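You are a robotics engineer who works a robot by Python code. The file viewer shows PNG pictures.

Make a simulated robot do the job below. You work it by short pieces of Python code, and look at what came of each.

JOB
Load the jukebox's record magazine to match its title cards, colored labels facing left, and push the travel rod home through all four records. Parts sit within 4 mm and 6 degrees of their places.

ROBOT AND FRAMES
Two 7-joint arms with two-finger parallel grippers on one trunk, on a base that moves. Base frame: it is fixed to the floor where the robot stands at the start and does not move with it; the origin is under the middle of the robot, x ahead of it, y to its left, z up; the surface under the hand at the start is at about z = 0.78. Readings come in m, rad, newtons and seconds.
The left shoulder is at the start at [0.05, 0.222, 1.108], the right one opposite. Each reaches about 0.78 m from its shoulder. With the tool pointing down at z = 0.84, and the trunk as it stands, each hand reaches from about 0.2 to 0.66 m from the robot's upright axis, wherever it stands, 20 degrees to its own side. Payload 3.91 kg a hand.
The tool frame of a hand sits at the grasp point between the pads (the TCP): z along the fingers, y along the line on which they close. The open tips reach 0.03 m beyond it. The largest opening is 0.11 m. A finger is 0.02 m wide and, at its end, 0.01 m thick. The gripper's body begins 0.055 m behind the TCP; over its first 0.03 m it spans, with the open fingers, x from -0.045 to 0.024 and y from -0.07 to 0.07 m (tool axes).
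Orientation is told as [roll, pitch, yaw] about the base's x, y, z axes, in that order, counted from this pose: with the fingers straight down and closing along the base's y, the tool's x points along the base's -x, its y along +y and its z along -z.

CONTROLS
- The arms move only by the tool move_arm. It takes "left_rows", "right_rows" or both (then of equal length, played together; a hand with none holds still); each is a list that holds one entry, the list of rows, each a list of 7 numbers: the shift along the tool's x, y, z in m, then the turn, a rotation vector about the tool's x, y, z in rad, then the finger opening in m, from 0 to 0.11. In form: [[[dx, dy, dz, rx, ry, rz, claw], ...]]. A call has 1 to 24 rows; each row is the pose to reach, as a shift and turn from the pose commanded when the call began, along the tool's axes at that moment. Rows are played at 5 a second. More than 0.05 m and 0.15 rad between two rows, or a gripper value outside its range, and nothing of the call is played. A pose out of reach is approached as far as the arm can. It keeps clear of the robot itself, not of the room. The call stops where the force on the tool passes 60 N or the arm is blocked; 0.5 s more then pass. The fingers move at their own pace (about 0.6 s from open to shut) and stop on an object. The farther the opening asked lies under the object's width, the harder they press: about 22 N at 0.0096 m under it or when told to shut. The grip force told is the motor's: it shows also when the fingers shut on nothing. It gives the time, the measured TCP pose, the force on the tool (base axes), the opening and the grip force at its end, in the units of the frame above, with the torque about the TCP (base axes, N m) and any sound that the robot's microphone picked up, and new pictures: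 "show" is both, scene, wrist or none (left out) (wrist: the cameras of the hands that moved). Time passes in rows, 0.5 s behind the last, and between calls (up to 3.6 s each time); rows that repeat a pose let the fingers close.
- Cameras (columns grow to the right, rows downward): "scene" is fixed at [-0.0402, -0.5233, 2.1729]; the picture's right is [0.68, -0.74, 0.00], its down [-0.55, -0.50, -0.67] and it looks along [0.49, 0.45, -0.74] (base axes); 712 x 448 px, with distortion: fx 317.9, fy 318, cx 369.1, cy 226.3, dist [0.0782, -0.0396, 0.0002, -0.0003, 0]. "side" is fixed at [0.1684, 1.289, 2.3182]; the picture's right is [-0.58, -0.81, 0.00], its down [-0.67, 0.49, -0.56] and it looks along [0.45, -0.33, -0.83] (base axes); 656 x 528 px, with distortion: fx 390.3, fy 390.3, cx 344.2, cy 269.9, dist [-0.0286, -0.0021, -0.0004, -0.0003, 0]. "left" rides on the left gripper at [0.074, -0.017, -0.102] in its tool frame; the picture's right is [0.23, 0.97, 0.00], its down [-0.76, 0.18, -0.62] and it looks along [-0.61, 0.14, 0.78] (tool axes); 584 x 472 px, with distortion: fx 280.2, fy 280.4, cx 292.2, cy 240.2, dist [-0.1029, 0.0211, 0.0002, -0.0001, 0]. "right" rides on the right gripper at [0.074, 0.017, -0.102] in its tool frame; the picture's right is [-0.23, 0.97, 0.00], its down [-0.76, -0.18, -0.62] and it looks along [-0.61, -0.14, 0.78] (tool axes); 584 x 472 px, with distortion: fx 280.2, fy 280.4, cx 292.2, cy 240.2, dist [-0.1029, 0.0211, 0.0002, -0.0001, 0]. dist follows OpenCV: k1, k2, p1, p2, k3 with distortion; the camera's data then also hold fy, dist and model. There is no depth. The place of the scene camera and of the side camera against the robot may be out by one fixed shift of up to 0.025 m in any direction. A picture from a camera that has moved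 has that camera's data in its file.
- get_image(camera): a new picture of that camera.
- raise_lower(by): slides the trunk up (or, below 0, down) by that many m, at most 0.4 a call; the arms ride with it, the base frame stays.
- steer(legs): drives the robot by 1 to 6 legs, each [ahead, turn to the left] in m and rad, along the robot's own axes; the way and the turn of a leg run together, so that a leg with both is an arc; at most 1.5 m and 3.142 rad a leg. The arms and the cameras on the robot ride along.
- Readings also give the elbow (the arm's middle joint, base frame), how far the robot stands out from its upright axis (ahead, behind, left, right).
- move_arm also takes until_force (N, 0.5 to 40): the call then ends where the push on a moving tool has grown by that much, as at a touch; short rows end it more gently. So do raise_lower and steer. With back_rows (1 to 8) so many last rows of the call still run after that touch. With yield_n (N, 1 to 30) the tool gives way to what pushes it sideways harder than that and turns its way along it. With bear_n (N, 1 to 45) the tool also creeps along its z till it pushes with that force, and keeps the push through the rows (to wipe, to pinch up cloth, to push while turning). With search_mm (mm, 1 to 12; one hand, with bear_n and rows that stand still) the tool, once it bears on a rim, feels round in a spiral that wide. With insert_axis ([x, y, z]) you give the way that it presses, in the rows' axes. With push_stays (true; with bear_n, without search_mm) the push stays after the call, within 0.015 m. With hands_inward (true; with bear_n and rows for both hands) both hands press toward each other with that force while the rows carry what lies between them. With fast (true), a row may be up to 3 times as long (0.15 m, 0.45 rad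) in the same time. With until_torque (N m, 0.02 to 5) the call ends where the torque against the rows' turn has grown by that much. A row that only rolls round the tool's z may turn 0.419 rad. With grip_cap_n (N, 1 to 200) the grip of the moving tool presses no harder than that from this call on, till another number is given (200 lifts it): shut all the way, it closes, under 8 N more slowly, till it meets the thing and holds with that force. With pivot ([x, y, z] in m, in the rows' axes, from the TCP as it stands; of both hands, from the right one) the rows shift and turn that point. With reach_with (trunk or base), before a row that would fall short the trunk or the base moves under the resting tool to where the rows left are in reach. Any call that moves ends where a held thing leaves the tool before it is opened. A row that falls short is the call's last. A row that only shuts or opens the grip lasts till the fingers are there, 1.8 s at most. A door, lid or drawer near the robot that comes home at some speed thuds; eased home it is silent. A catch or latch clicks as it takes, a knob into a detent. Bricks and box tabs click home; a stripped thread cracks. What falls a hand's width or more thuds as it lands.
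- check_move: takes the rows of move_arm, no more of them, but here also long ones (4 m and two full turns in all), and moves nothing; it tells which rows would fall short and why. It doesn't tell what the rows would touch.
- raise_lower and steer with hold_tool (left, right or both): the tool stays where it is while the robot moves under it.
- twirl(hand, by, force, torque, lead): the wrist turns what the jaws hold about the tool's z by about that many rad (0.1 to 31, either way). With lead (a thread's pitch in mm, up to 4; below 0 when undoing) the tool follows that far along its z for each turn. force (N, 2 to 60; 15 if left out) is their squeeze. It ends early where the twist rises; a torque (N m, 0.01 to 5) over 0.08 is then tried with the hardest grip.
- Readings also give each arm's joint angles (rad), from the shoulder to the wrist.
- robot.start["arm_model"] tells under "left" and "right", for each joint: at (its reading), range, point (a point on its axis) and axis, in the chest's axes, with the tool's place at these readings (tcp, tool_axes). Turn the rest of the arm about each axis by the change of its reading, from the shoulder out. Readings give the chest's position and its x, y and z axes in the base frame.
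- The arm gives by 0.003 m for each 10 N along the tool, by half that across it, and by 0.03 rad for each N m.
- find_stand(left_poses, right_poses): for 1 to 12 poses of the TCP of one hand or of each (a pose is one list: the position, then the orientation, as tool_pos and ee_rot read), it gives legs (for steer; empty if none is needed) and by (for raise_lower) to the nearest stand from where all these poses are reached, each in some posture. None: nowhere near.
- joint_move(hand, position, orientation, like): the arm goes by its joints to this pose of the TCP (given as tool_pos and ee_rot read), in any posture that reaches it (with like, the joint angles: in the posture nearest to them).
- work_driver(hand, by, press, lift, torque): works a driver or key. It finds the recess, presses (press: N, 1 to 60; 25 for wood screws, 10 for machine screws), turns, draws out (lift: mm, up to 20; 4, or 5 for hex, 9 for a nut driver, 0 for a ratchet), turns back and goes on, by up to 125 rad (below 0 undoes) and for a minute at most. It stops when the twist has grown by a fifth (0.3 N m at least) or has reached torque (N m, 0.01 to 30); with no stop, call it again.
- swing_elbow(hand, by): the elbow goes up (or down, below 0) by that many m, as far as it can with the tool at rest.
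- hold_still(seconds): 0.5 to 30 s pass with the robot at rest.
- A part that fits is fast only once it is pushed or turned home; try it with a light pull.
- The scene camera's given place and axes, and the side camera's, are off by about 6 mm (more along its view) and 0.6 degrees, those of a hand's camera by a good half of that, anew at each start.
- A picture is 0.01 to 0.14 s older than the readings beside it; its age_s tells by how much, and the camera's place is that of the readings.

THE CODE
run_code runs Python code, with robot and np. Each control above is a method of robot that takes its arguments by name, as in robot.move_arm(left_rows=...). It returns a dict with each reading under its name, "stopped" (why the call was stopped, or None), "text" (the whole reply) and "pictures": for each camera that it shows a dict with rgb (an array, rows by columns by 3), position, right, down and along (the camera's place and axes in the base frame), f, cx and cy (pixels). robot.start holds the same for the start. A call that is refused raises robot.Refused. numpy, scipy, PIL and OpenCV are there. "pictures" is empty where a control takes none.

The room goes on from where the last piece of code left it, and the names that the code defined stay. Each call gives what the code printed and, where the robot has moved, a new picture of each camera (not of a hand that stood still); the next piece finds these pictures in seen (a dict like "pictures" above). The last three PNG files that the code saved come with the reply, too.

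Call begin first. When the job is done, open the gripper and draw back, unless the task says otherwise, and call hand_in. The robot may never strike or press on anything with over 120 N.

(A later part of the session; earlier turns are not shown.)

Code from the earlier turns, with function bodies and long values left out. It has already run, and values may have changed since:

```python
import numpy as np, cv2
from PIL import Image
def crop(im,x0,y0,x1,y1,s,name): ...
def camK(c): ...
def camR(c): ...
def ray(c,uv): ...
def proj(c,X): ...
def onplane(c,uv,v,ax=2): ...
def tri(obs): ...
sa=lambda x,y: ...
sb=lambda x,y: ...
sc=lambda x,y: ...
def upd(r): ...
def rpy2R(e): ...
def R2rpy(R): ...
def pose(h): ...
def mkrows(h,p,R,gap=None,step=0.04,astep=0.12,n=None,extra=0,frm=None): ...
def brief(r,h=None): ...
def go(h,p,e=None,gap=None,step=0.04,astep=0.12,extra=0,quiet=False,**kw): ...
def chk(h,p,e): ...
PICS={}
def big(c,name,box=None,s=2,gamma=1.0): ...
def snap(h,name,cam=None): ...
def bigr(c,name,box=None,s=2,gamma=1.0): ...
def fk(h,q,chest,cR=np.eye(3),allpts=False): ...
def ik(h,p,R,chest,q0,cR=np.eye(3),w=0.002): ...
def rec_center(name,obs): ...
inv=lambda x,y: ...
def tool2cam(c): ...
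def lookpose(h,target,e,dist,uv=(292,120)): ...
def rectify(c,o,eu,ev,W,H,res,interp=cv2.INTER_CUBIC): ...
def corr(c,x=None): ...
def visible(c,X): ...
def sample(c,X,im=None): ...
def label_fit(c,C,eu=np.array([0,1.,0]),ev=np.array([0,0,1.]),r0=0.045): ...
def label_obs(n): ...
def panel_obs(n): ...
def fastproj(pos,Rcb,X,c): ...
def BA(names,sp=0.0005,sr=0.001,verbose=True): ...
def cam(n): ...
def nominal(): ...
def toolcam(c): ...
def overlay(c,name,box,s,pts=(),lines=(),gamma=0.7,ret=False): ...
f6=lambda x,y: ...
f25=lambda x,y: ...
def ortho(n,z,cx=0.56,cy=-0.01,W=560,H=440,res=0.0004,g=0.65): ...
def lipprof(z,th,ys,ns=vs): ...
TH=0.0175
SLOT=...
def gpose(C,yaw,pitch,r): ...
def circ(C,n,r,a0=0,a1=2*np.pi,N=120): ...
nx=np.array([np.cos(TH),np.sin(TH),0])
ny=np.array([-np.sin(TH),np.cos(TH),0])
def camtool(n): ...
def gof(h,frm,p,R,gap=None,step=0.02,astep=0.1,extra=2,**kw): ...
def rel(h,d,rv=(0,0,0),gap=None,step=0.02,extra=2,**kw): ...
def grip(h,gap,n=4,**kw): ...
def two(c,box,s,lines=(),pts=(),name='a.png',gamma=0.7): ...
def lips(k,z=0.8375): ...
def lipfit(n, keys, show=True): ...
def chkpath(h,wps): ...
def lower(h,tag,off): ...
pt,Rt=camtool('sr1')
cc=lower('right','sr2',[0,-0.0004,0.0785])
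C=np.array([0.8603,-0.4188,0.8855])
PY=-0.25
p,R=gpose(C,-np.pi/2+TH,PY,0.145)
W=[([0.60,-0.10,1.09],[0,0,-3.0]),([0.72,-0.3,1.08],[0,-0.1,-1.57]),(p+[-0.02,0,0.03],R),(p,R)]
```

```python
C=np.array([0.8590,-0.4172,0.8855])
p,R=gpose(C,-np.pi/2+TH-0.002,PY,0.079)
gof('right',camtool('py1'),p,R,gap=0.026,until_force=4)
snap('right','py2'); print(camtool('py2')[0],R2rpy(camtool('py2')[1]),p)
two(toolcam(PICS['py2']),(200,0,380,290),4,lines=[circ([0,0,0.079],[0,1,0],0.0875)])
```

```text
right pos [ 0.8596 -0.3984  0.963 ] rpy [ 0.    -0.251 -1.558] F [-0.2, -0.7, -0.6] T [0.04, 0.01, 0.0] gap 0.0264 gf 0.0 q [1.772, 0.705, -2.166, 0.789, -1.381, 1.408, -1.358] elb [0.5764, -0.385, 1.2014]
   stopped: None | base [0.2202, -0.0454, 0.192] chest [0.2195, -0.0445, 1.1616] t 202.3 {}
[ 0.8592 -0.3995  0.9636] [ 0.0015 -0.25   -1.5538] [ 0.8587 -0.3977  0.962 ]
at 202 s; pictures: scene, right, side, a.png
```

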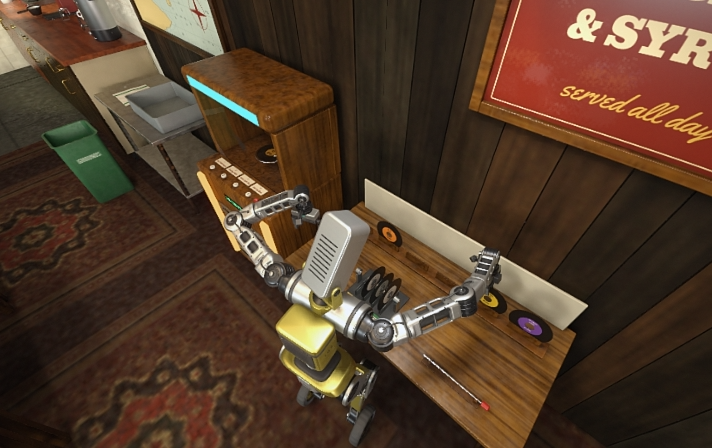

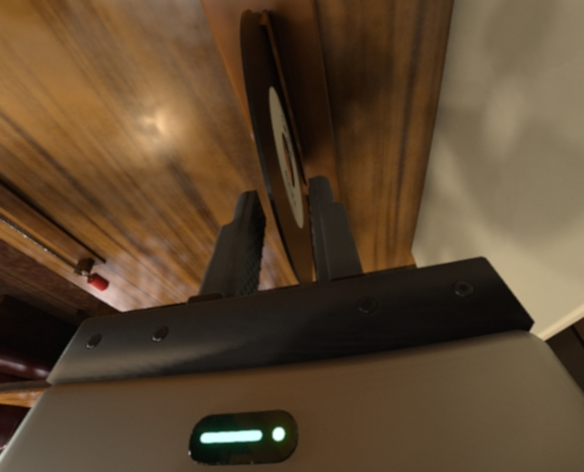

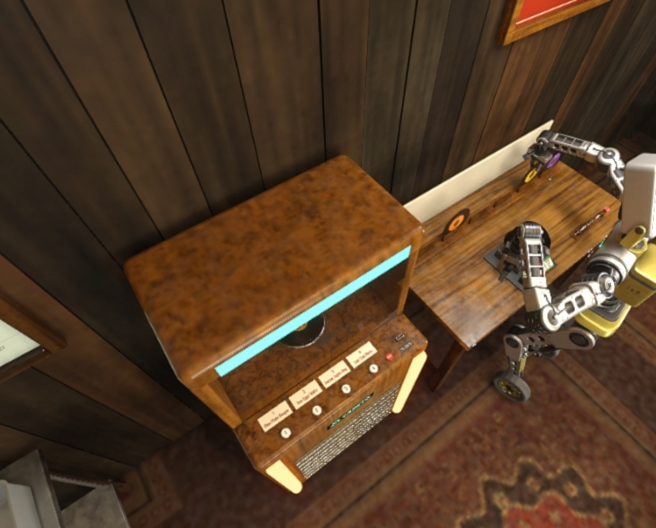

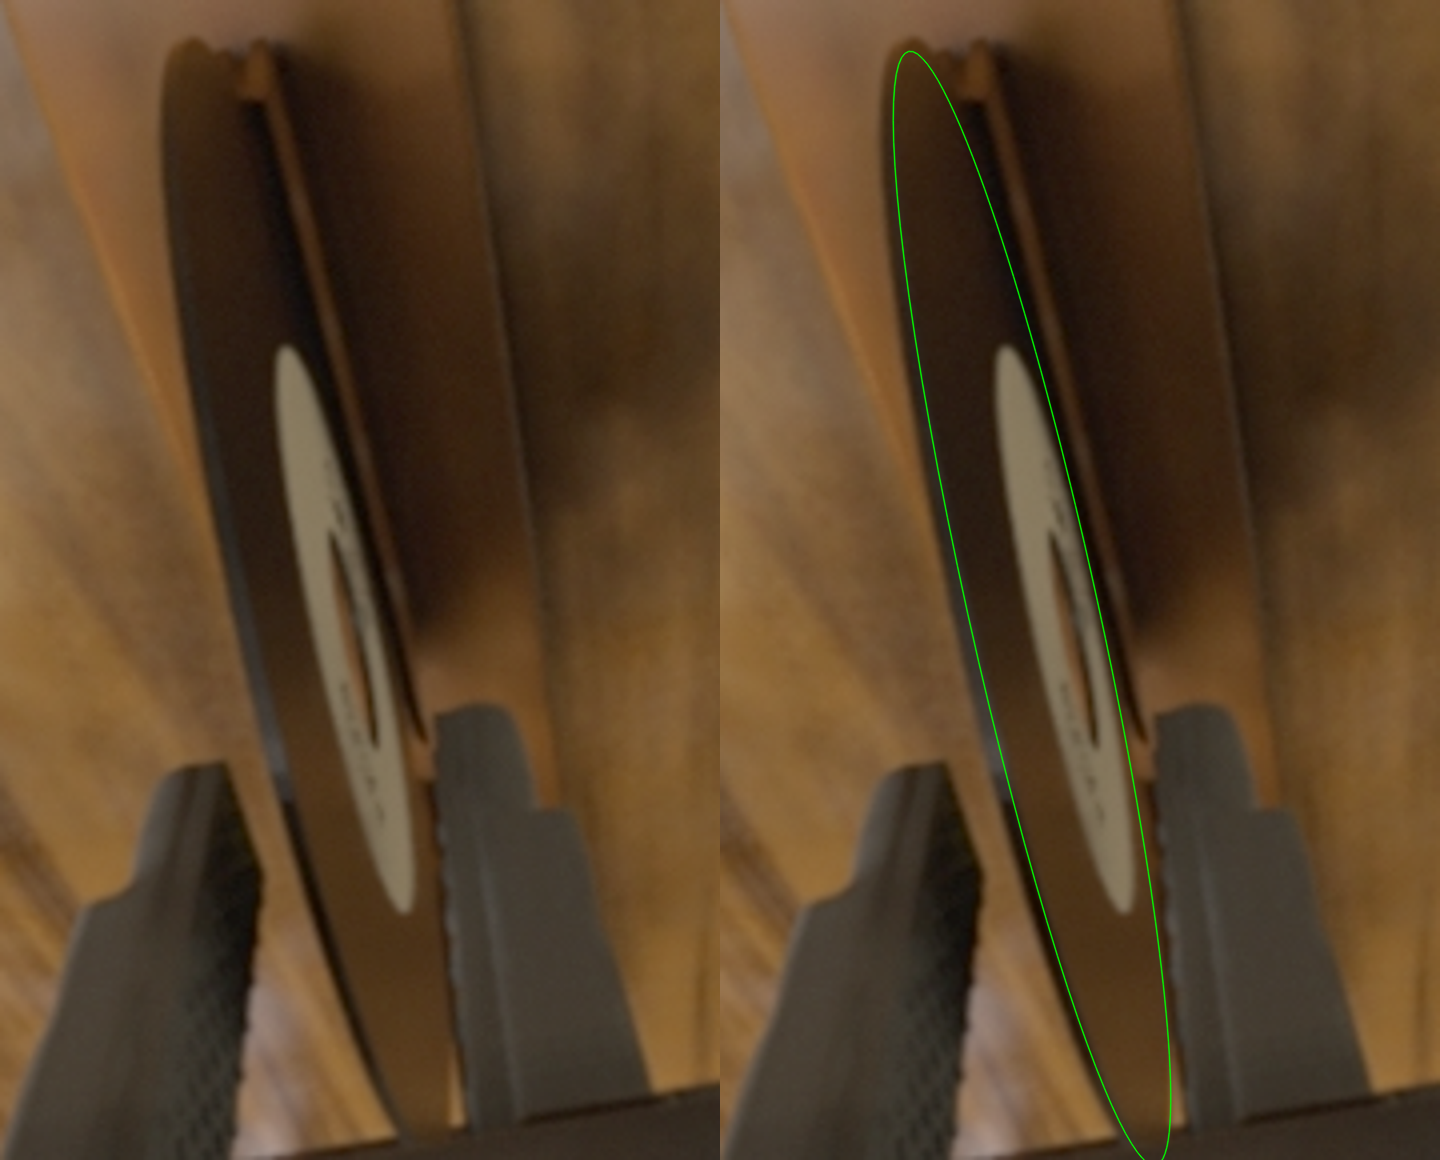

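```python
grip('right',0.012,n=2); r=grip('right',0.0,n=5)
if np.linalg.norm(r['right_ft_force'])<6:
    r=rel('right',[0,0,0.06],step=0.01,until_force=6)
    snap('right','py4')
    two(toolcam(PICS['py4']),(200,0,380,290),4,lines=[circ([0.002,-0.0004,0.079],[0,1,0],0.0875)],name='a.png')
def gp2(C,yaw,pitch,off):
    R=rpy2R([0,pitch,yaw]); return np.array(C)-R@np.array(off),R
OFF=[0.002,-0.0004,0.079]
W=[gp2([0.76,-0.36,1.09],-np.pi/2,PY,OFF),gp2([0.64,-0.12,1.09],-np.pi+TH,PY,OFF),gp2([*SLOT['yellow'],1.09],-np.pi+TH,PY,OFF),gp2([*SLOT['yellow'],0.935],-np.pi+TH,PY,OFF)]
print(chkpath('right',W))
```

```text
right pos [ 0.8596 -0.3985  0.963 ] rpy [ 0.    -0.251 -1.558] F [0.9, 0.2, -1.0] T [0.05, -0.02, 0.0] gap 0.0122 gf 0.0 q [1.772, 0.705, -2.166, 0.789, -1.381, 1.408, -1.358] elb [0.5755, -0.3862, 1.199]
   stopped: None | base [0.2202, -0.0454, 0.192] chest [0.2195, -0.0446, 1.1616] t 203.2 {}
right pos [ 0.8596 -0.3985  0.963 ] rpy [ 0.002 -0.251 -1.558] F [0.6, 0.0, -0.7] T [-0.02, -0.02, -0.03] gap 0.0013 gf 22.0 q [1.773, 0.705, -2.166, 0.791, -1.381, 1.408, -1.356] elb [0.5755, -0.3862, 1.199]
   stopped: None | base [0.2202, -0.0454, 0.192] chest [0.2196, -0.0446, 1.1616] t 204.6 {}
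right pos [ 0.8593 -0.3988  1.0227] rpy [ 0.    -0.251 -1.558] F [0.6, -0.4, -0.7] T [-0.02, 0.01, -0.01] gap 0.0013 gf 22.0 q [1.876, 0.7, -2.149, 0.771, -1.388, 1.525, -1.395] elb [0.5734, -0.384, 1.2234]
   stopped: None | base [0.2202, -0.0454, 0.192] chest [0.2196, -0.0446, 1.1616] t 207.6 {}
every row is in reach
at 208 s; pictures: scene, right, side, a.png
```

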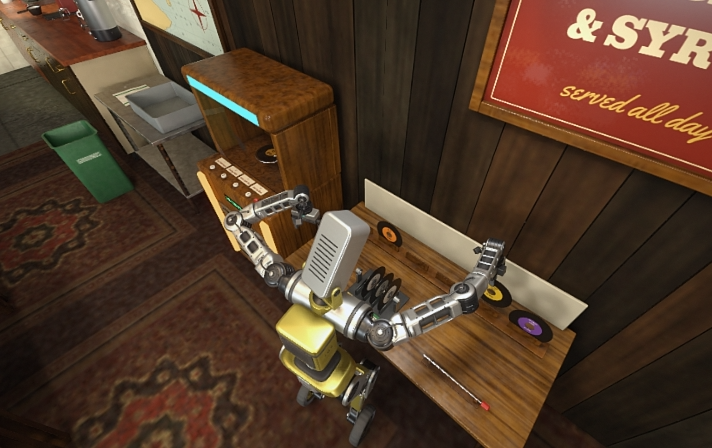

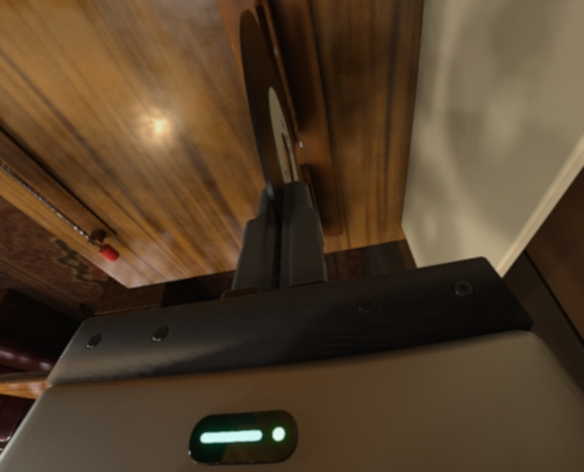

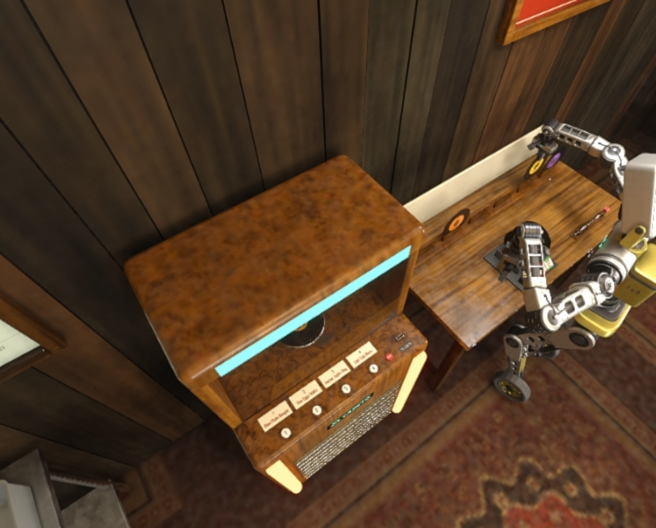

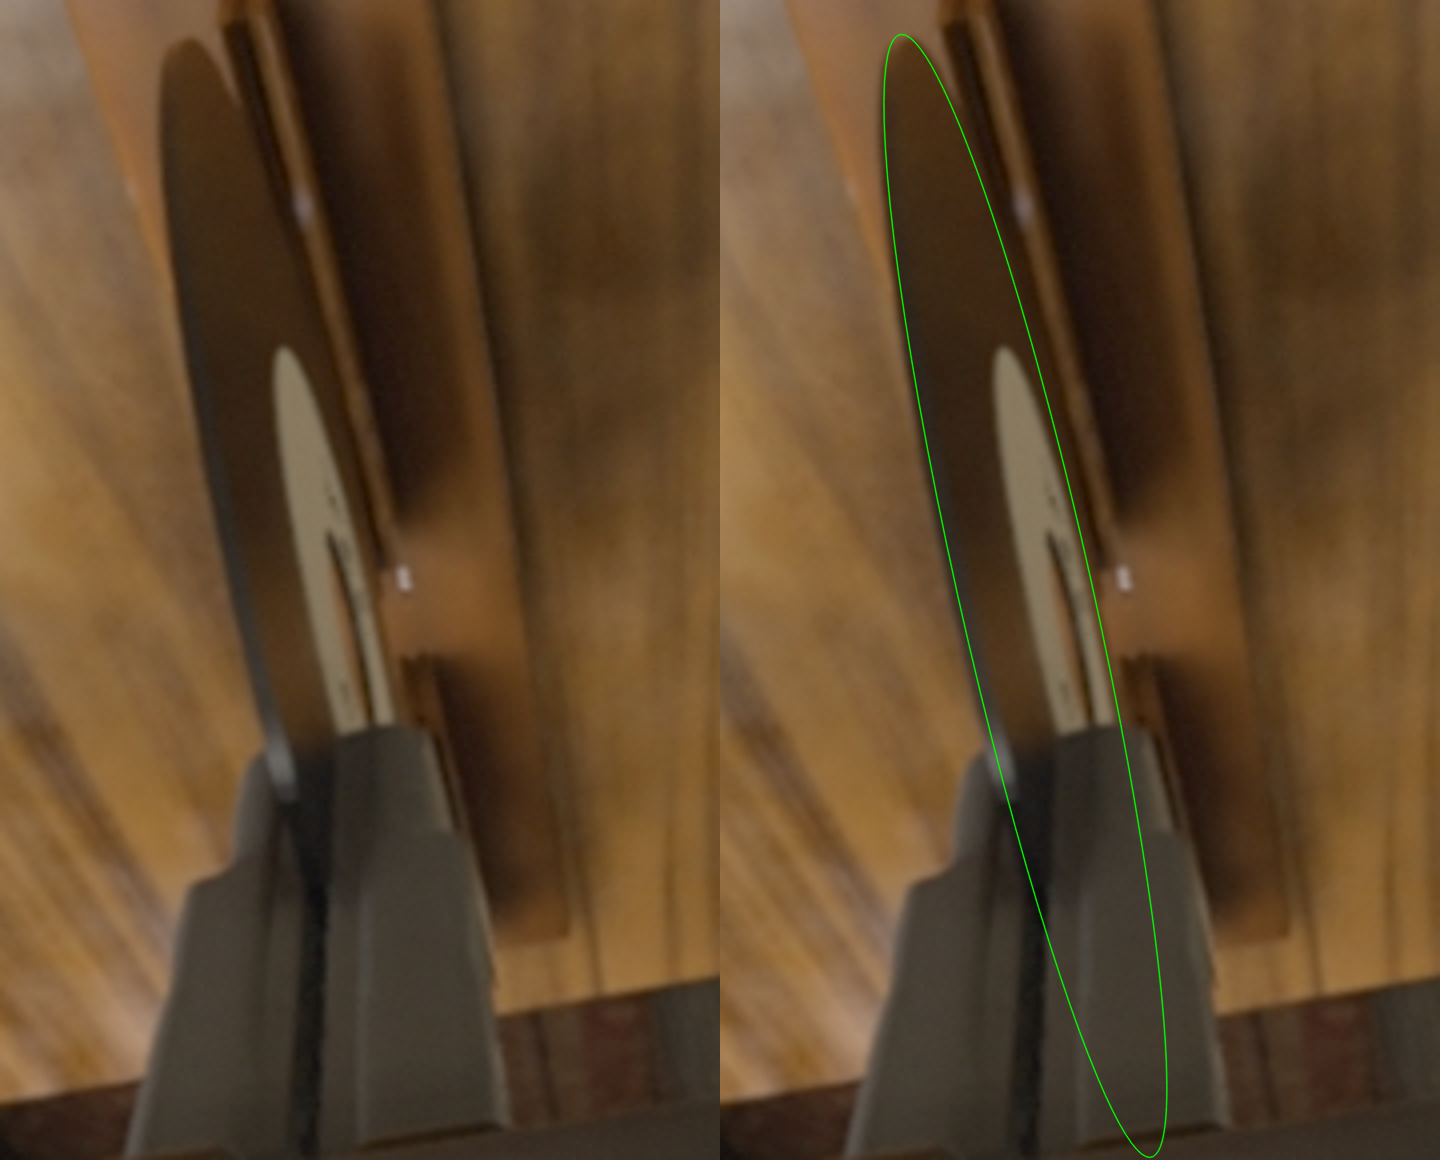

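```python
for i,(p,R) in enumerate(W):
    r=go('right',p,R,step=0.025 if i<3 else 0.015,astep=0.09,quiet=i<2,extra=3 if i>=2 else 0)
    if r['stopped']: break
snap('right','sy1'); lipfit('sy1',['yellow','blue'])
pt,Rt=camtool('sy1'); print('rec centre',pt+Rt@OFF,R2rpy(Rt))
two(cam('sy1'),(170,0,400,250),4,lines=sum([lips(k) for k in ['yellow','blue']],[]))
```

```text
right pos [0.5904 0.0666 1.1684] rpy [-0.002 -0.249 -3.126] F [0.6, -0.3, -1.0] T [0.01, -0.04, -0.03] gap 0.0013 gf 21.5 q [2.316, 0.03, -1.988, 1.276, -0.517, 1.585, 1.22] elb [0.5312, -0.201, 1.3589]
   stopped: None | base [0.2202, -0.0454, 0.192] chest [0.2192, -0.0449, 1.1629] t 216.0 {}
right pos [0.5892 0.0692 1.011 ] rpy [-0.002 -0.249 -3.126] F [-0.6, -0.4, -0.6] T [-0.02, 0.0, 0.01] gap 0.0013 gf 22.1 q [2.119, 0.0, -2.155, 1.485, -0.646, 1.201, 1.236] elb [0.5602, -0.1879, 1.3079]
   stopped: None | base [0.2202, -0.0454, 0.192] chest [0.2201, -0.0449, 1.1624] t 218.9 {}
{'yellow': (np.float64(-0.0002), np.float64(5.1)), 'blue': (np.float64(0.0001), np.float64(2.6))}
rec centre [0.571  0.0675 0.9347] [-0.0003 -0.2469 -3.1246]
at 219 s; pictures: scene, right, side, a.png
```

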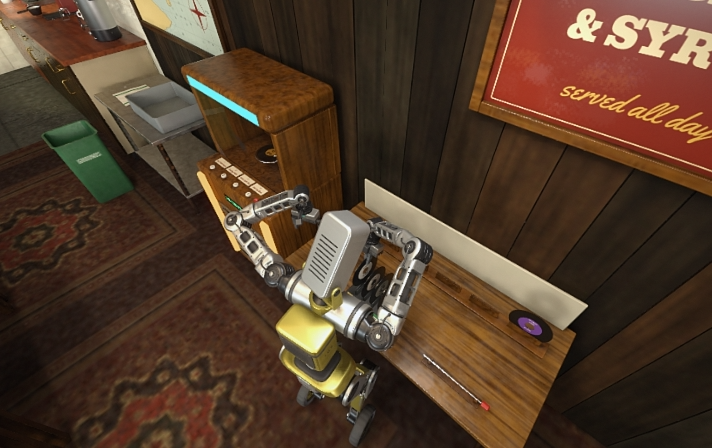

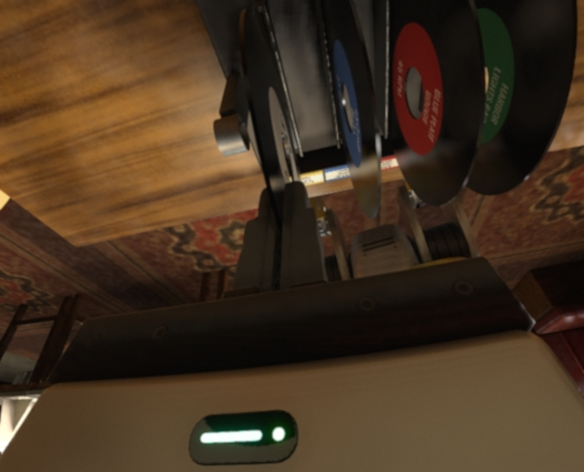

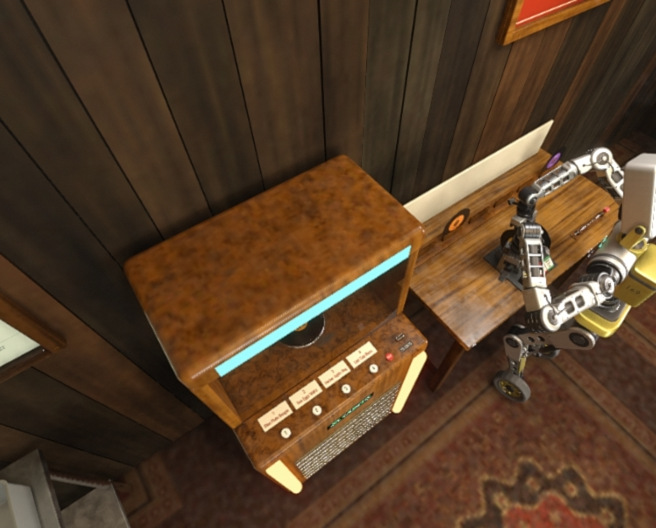

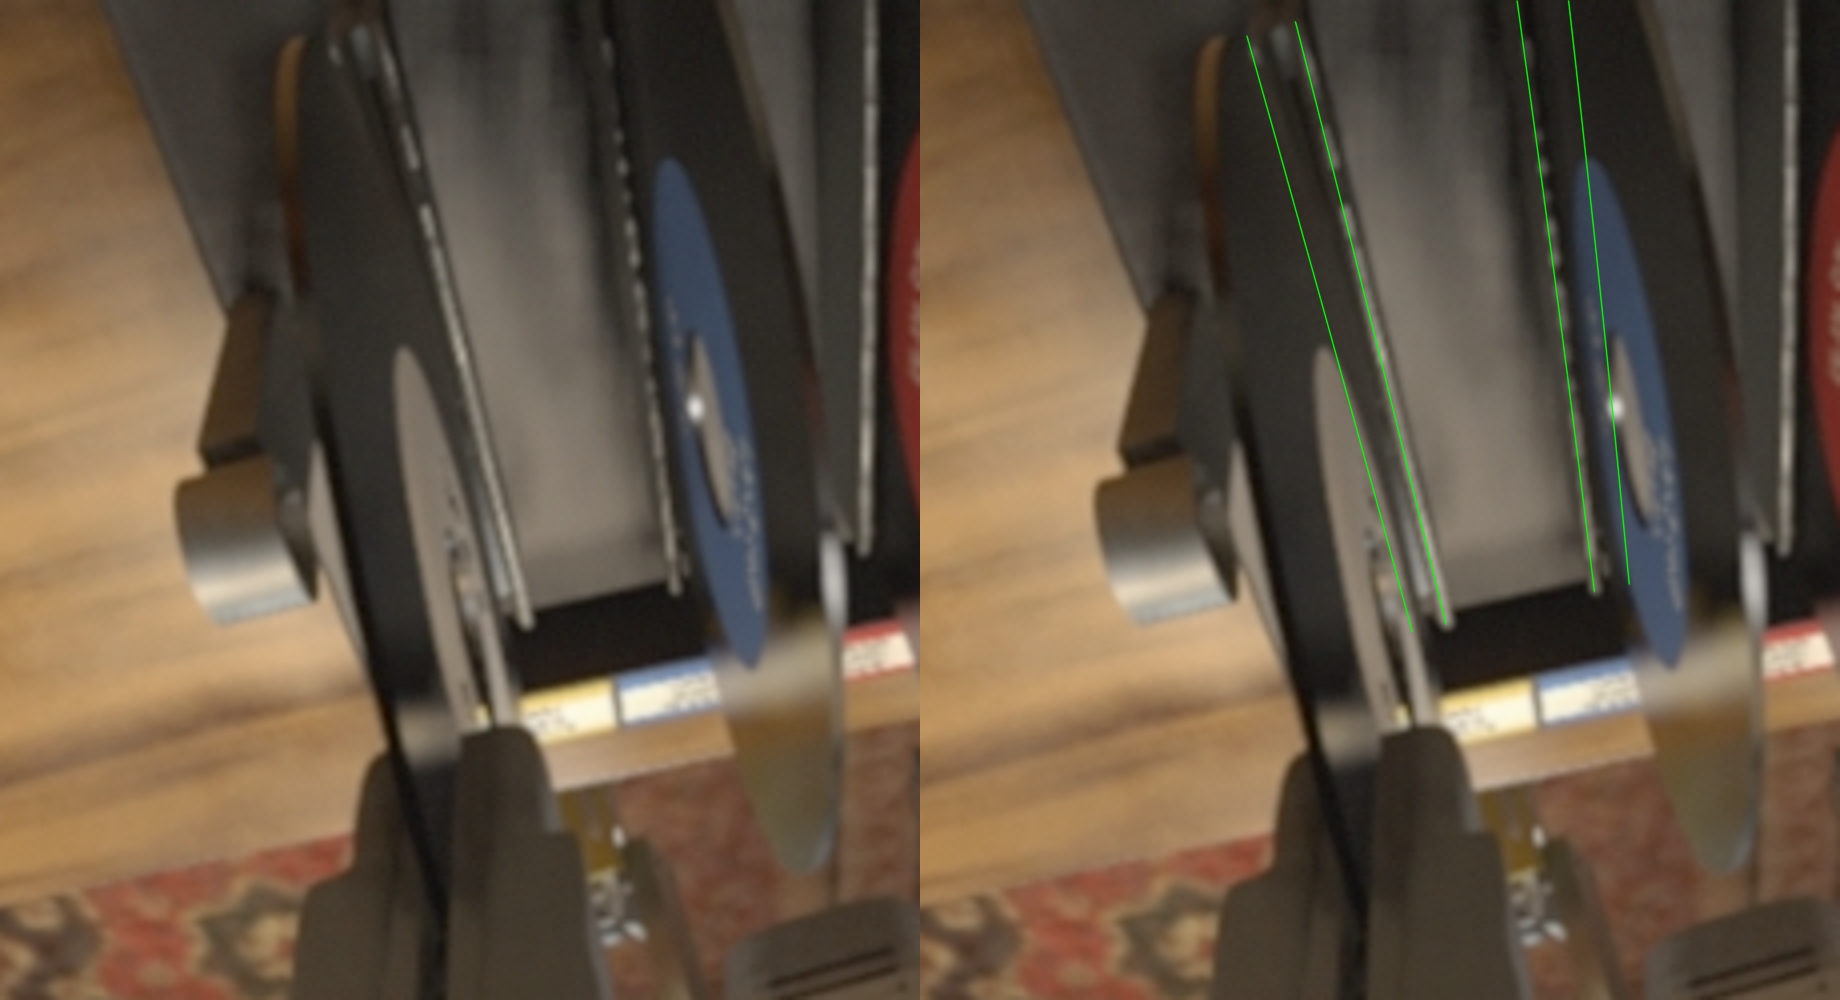

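```python
rel('right',[0.001,0.0,0],extra=0)
cc=lower('right','sy2',OFF)
if cc[2]<0.8885:
    grip('right',0.008,n=3); grip('right',0.022,n=3)
    rel('right',[0,0,0.085],step=0.015)
snap('right','sy4')
two(cam('sy4'),(200,0,560,250),3,lines=[circ([*SLOT[k],0.886],ny,0.0875) for k in SLOT])
```

```text
right pos [0.5901 0.0689 1.0112] rpy [-0.002 -0.249 -3.126] F [0.4, 0.0, -0.1] T [0.02, -0.01, 0.01] gap 0.0013 gf 22.1 q [2.117, 0.0, -2.155, 1.482, -0.646, 1.203, 1.232] elb [0.5661, -0.1887, 1.309]
   stopped: None | base [0.2202, -0.0454, 0.192] chest [0.2201, -0.0449, 1.1624] t 219.3 {}
right pos [0.5908 0.0686 0.9747] rpy [-0.002 -0.249 -3.126] F [-1.1, -0.7, -0.6] T [0.02, -0.02, -0.01] gap 0.0013 gf 22.6 q [2.051, -0.017, -2.196, 1.489, -0.688, 1.129, 1.236] elb [0.5715, -0.1823, 1.2868]
   stopped: None | base [0.2202, -0.0454, 0.192] chest [0.2201, -0.0448, 1.1624] t 221.3 {}
right pos [0.5903 0.0684 0.9637] rpy [-0.002 -0.249 -3.126] F [0.1, -0.8, 0.6] T [0.01, -0.08, -0.01] gap 0.0013 gf 22.2 q [2.032, -0.024, -2.206, 1.489, -0.7, 1.108, 1.237] elb [0.5753, -0.1793, 1.2825]
   stopped: stopped in row 13 (right hand): the force on the tool changed by as much as was asked; the commanded pose now lies on the row's line, as far along as the tool got | base [0.2202, -0.0454, 0.192] chest [0.22, -0.0449, 1.1624] t 224.4 {}
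rec centre [0.5725 0.0679 0.8872] [-0.0024 -0.2478 -3.1244]
right pos [0.5906 0.0683 0.9638] rpy [ 0.004 -0.255 -3.126] F [-0.1, -0.1, 0.0] T [0.03, -0.03, -0.01] gap 0.0088 gf 0.0 q [2.028, -0.028, -2.206, 1.478, -0.696, 1.121, 1.234] elb [0.5743, -0.1799, 1.285]
   stopped: None | base [0.2202, -0.0454, 0.192] chest [0.22, -0.0449, 1.1624] t 225.4 {}
right pos [0.5907 0.0683 0.9638] rpy [ 0.004 -0.255 -3.128] F [-0.8, 0.1, -0.4] T [0.03, -0.02, 0.02] gap 0.0217 gf 0.0 q [2.028, -0.026, -2.206, 1.478, -0.696, 1.121, 1.234] elb [0.5743, -0.1799, 1.285]
   stopped: None | base [0.2202, -0.0454, 0.192] chest [0.22, -0.0449, 1.1624] t 226.4 {}
right pos [0.5905 0.0673 1.0494] rpy [ 0.004 -0.253 -3.128] F [0.1, 0.2, 0.5] T [-0.01, 0.01, 0.0] gap 0.0217 gf 0.1 q [2.164, 0.019, -2.103, 1.452, -0.62, 1.299, 1.236] elb [0.5593, -0.1936, 1.3206]
   stopped: None | base [0.2202, -0.0454, 0.192] chest [0.2201, -0.0448, 1.1623] t 228.1 {}
at 228 s; pictures: scene, right, side
```

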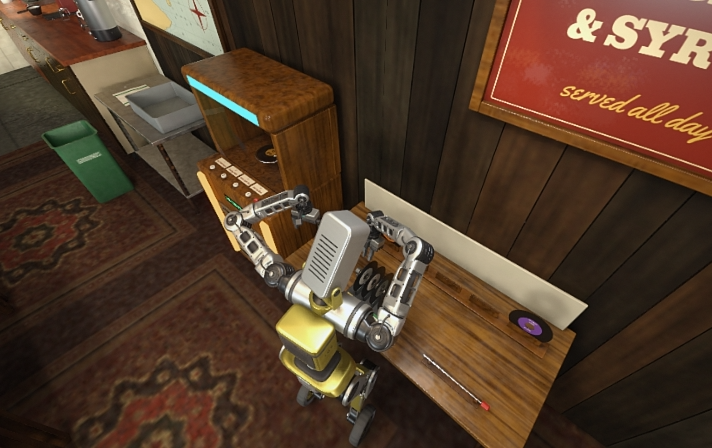

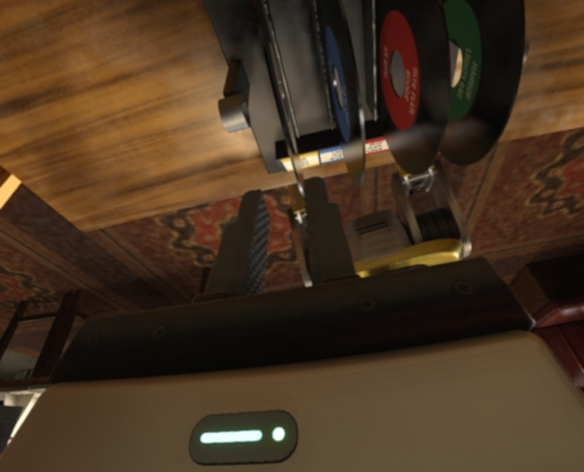

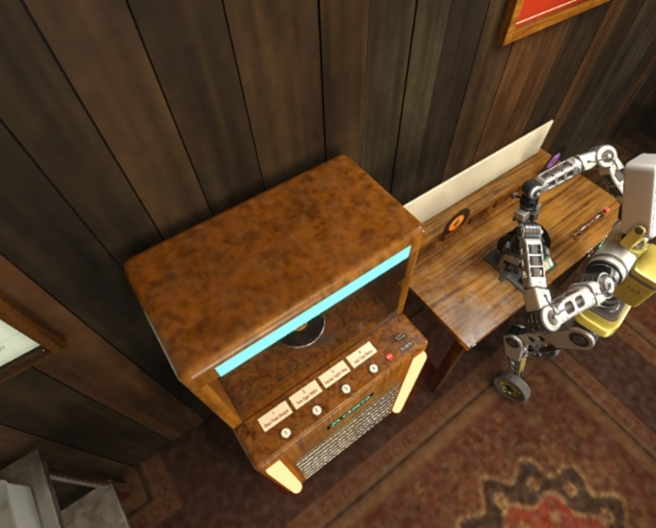

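```python
go('right',[0.60,0.0,1.10],[0,0,-3.14],quiet=True)
go('right',[0.60,-0.30,1.10],[0,0,-3.14],gap=0.11)
r=upd(robot.steer(legs=[[-0.13,0],[0,-0.19]])); brief(r)
W=[([0.50,-0.50,1.02],[0,0,-4.0]),([0.50,-0.55,0.98],[0,0,-4.7]),([0.49,-0.55,0.83],[0,0,-4.7]),([0.58,-0.42,0.90],[0,0,-4.7]),([0.577,-0.16,0.90],[0,0,-4.7])]
print(chkpath('right',W))
ch=np.array(r['chest position']); cR=np.array(r['chest axes'])
q=np.array([1.67,0.8,-1.74,1.5,-1.56,1.42,1.8])
for p,e in W:
    q,er=ik('right',np.array(p),rpy2R(e),ch,q); print(q.round(2),round(er,4))
```

```text
right pos [ 0.5994 -0.301   1.0997] rpy [-0.006  0.006 -3.136] F [-0.4, 0.7, -0.4] T [0.0, -0.03, -0.01] gap 0.1102 gf 0.0 q [2.557, 1.325, -2.182, 2.128, -1.201, 1.752, 0.955] elb [0.4213, -0.5213, 1.2293]
   stopped: None | base [0.2202, -0.0454, 0.192] chest [0.2201, -0.0447, 1.1619] t 231.2 {}
left pos [0.4171 0.2465 1.1224] rpy [ 0.    -0.001  0.2  ] F [-0.1, 0.0, 0.6] T [0.0, 0.03, -0.03] gap 0.1098 gf 0.1 q [2.161, 1.312, -1.667, 2.096, -1.189, 1.901, -2.101] elb [0.2234, 0.435, 1.2119]
right pos [ 0.4168 -0.3917  1.0994] rpy [-0.001  0.003  2.952] F [0.2, -0.2, 0.1] T [-0.02, 0.0, 0.03] gap 0.1102 gf 0.0 q [2.555, 1.319, -2.18, 2.128, -1.201, 1.752, 0.956] elb [0.2031, -0.5743, 1.2287]
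   stopped: None | base [0.0981, -0.0687, -0.0] chest [0.0933, -0.0685, 1.16] t 233.5 {}
every row is in reach
[ 1.8   1.36 -1.67  1.7  -1.51  1.68  1.2 ] 0.0
[ 1.73  1.4  -1.72  1.58 -1.54  1.58  1.73] 0.0
[ 1.44  1.34 -1.88  1.5  -1.57  1.13  1.73] 0.0
[ 1.58  1.   -1.82  1.47 -1.54  1.34  2.03] 0.0
[ 1.56  0.43 -1.78  1.49 -1.56  1.35  2.62] 0.0
at 233 s; pictures: scene, right, left, side
```

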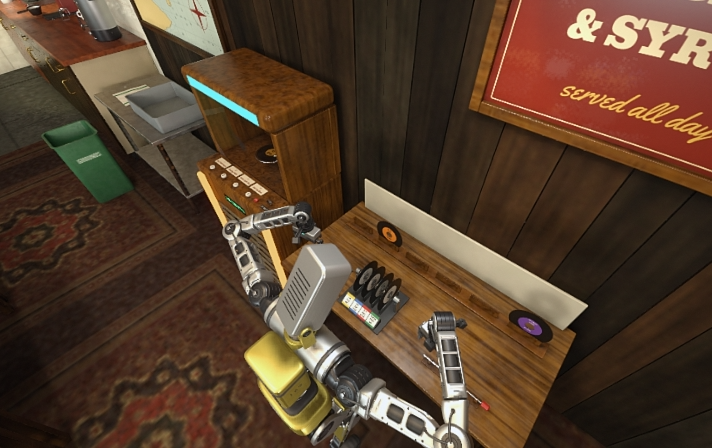

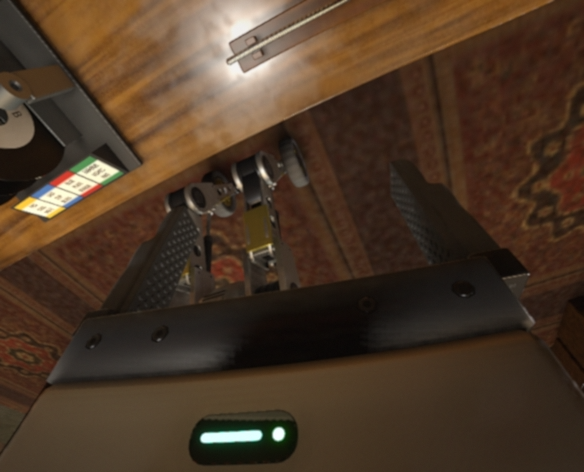

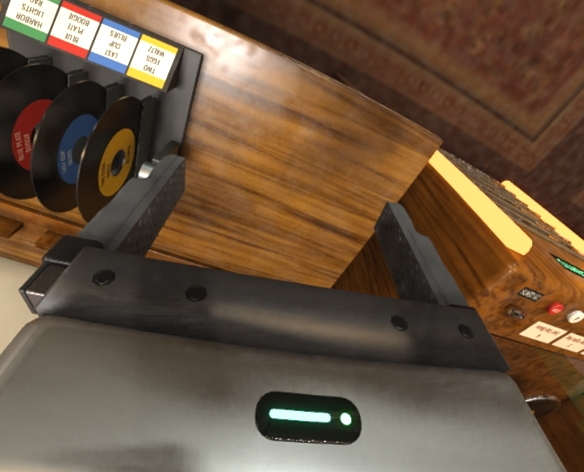

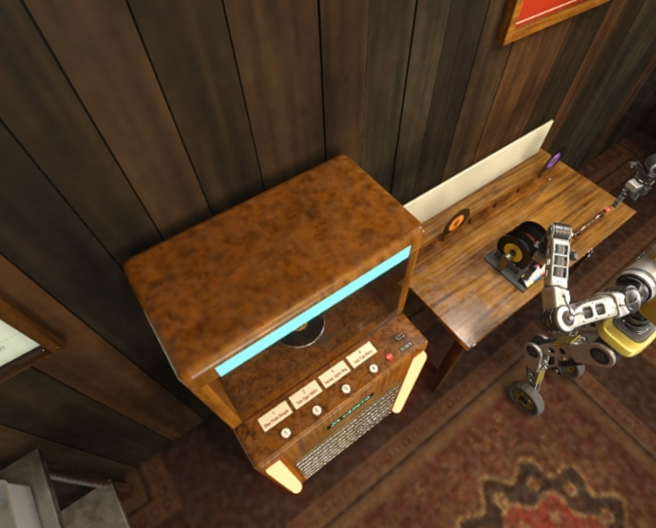

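```python
snap('left','L1')
views=[([0.50,-0.50,0.95],[0,0,-3.14]),([0.53,-0.50,0.93],[0,0.0,-2.9]),([0.49,-0.60,0.94],[0,0,-4.0]),([0.49,-0.57,0.96],[0,0,-4.7]),([0.575,-0.24,0.93],[0,-0.45,-4.7]),([0.52,-0.22,0.93],[0,-0.3,-5.1])]
views[1]=([0.45,-0.50,0.93],[0,-0.5,-3.14])
ims=[]
for i,(p,e) in enumerate(views):
    t=chk('right',p,e)
    if not t.startswith('every'): print(i,t); continue
    r=go('right',p,e,extra=3)
    if r['stopped']: break
    c=snap('right',f'f{i}'); ims.append(np.asarray(c['rgb'])[:310])
while len(ims)<6: ims.append(ims[0]*0)
Image.fromarray(np.vstack([np.hstack(ims[i:i+2]) for i in range(0,6,2)])).save('a.png')
```

```text
right pos [ 0.5007 -0.502   0.9504] rpy [-0.004  0.003 -3.142] F [-0.4, 0.0, -0.5] T [0.01, 0.03, 0.02] gap 0.1102 gf 0.0 q [2.018, 1.332, -2.166, 1.703, -1.487, 1.395, 0.333] elb [0.2263, -0.5752, 1.1892]
   stopped: None | base [0.0981, -0.0687, -0.002] chest [0.0929, -0.0694, 1.1593] t 235.3 {}
right pos [ 0.4502 -0.4988  0.9301] rpy [-0.002 -0.501 -3.137] F [0.7, 0.1, -0.3] T [-0.04, 0.02, 0.02] gap 0.1102 gf 0.1 q [1.887, 1.155, -2.213, 1.51, -1.279, 1.712, 0.269] elb [0.2785, -0.5541, 1.1906]
   stopped: None | base [0.0981, -0.0687, -0.002] chest [0.0929, -0.0693, 1.1593] t 237.0 {}
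right pos [ 0.4913 -0.6009  0.9392] rpy [ 0.003 -0.001  2.287] F [0.2, 0.3, 0.7] T [0.0, -0.02, 0.0] gap 0.1102 gf 0.0 q [1.958, 1.408, -2.124, 1.443, -1.491, 1.414, 0.866] elb [0.2072, -0.5813, 1.1745]
   stopped: None | base [0.0981, -0.0687, -0.002] chest [0.0928, -0.0693, 1.1593] t 239.5 {}
right pos [ 0.4882 -0.5693  0.9622] rpy [-0.005  0.004  1.58 ] F [0.5, 0.0, 0.1] T [0.03, -0.05, 0.0] gap 0.1102 gf 0.1 q [1.97, 1.429, -2.054, 1.569, -1.52, 1.48, 1.682] elb [0.2006, -0.5863, 1.1756]
   stopped: None | base [0.0981, -0.0687, -0.002] chest [0.0928, -0.0693, 1.1593] t 241.4 {}
right pos [ 0.576  -0.2391  0.9303] rpy [ 0.001 -0.444  1.58 ] F [0.2, -0.4, 0.4] T [-0.05, 0.0, -0.03] gap 0.1102 gf 0.2 q [1.693, 0.81, -1.953, 1.59, -1.1, 1.002, 2.147] elb [0.3614, -0.4949, 1.1815]
   stopped: None | base [0.0981, -0.0687, -0.002] chest [0.0936, -0.0689, 1.1635] t 243.9 {}
right pos [ 0.5199 -0.2202  0.928 ] rpy [ 0.002 -0.306  1.184] F [0.4, -0.7, -0.2] T [0.01, 0.02, -0.01] gap 0.1102 gf 0.1 q [1.892, 0.812, -2.159, 1.953, -1.433, 0.864, 2.986] elb [0.3532, -0.4953, 1.2193]
   stopped: None | base [0.0981, -0.0687, -0.002] chest [0.0935, -0.0689, 1.1638] t 245.4 {}
at 245 s; pictures: scene, right, side, a.png
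```

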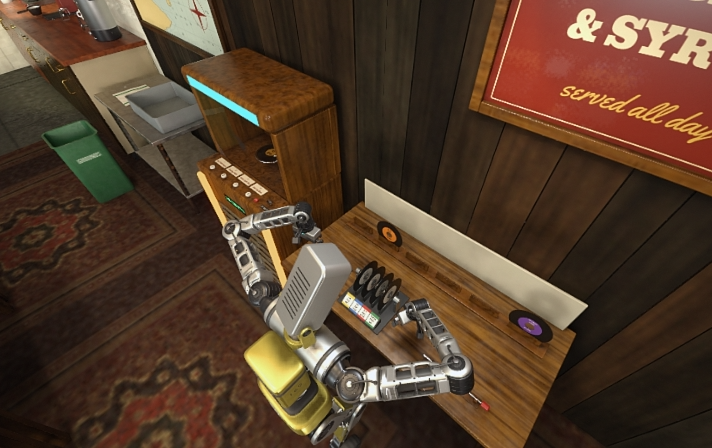

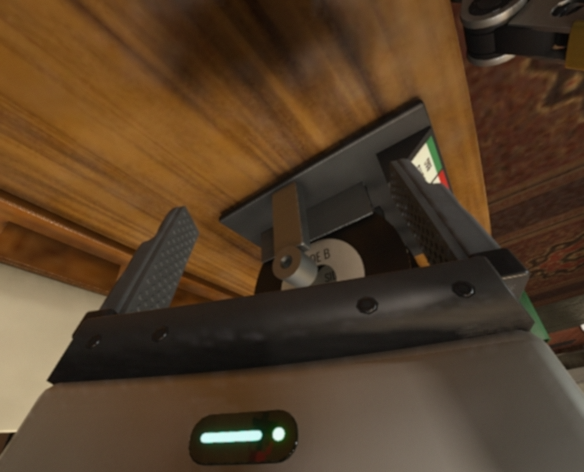

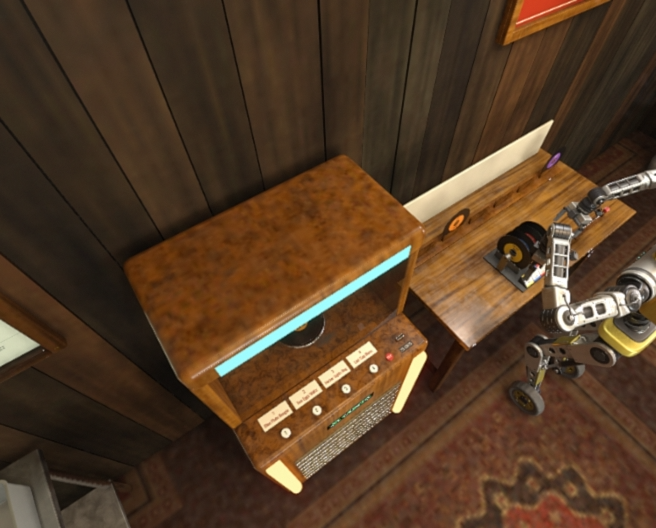

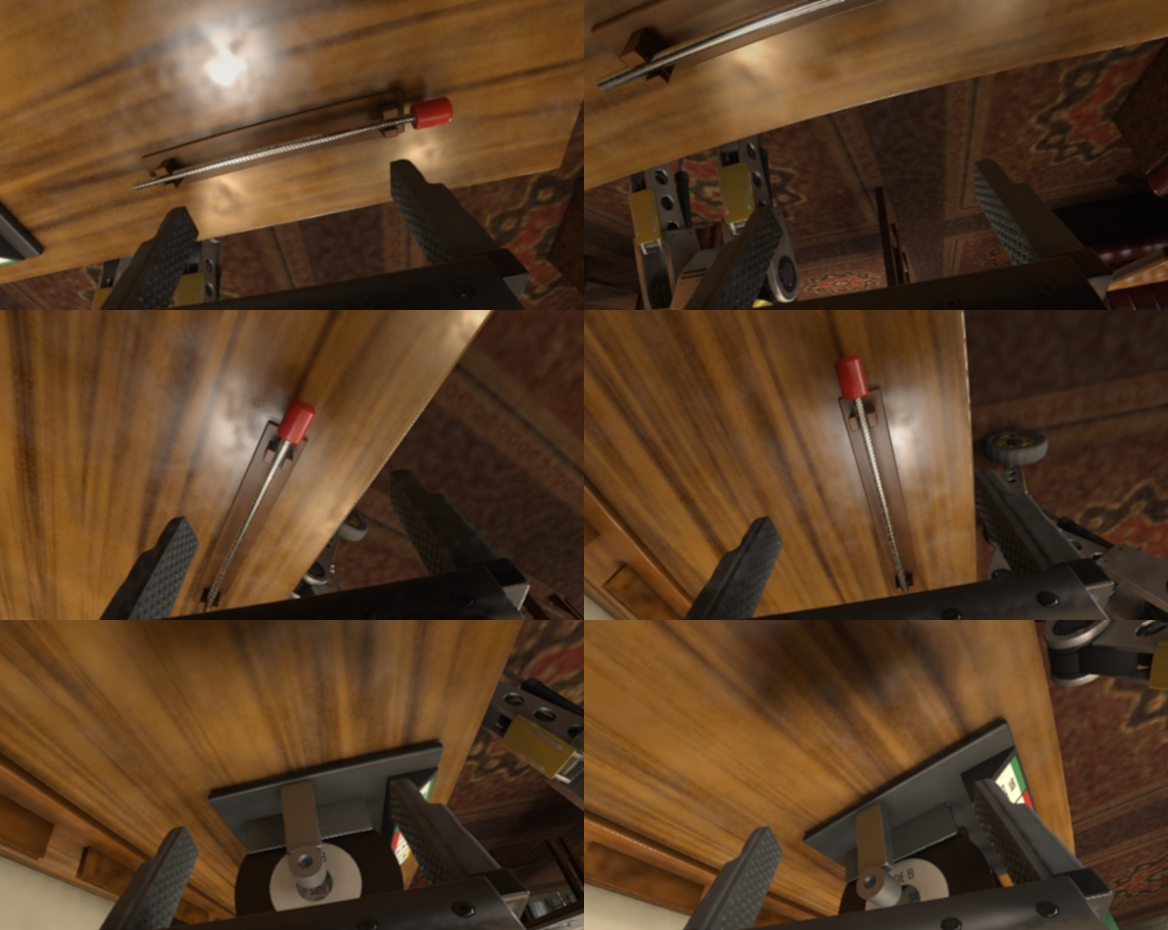

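```python
def tile(items,name,ncol=3):
    ims=[]
    for n,X,half,s,lines in items:
        c=cam(n); u,v=proj(c,X)[0].round().astype(int); x0=int(np.clip(u-half,0,584-2*half)); y0=int(np.clip(v-half,0,472-2*half))
        a=overlay(c,name,(x0,y0,x0+2*half,y0+2*half),s,lines=lines,ret=True,gamma=0.65)
        cv2.putText(a,f'{n} {x0},{y0} x{s}',(5,20),0,0.6,(255,255,0),1); ims.append(a)
    while len(ims)%ncol: ims.append(ims[0]*0)
    Image.fromarray(np.vstack([np.hstack(ims[i:i+ncol]) for i in range(0,len(ims),ncol)])).save(name)
BR=np.array([0.576,-0.135,0.886])
tile([(n,BR,32,8,[]) for n in ['f4','f5','sb2','sg1','c2','c5']],'a.png')
tile([('f0',[0.49,-0.35,0.815],32,8,[]),('f1',[0.49,-0.35,0.815],32,8,[]),('f0',[0.495,-0.63,0.815],32,8,[]),('f2',[0.495,-0.63,0.815],32,8,[]),('f3',[0.495,-0.63,0.815],32,8,[]),('body2',[0.49,-0.35,0.815],32,8,[])],'b.png')
```

```text
at 245 s; pictures: a.png, b.png
```

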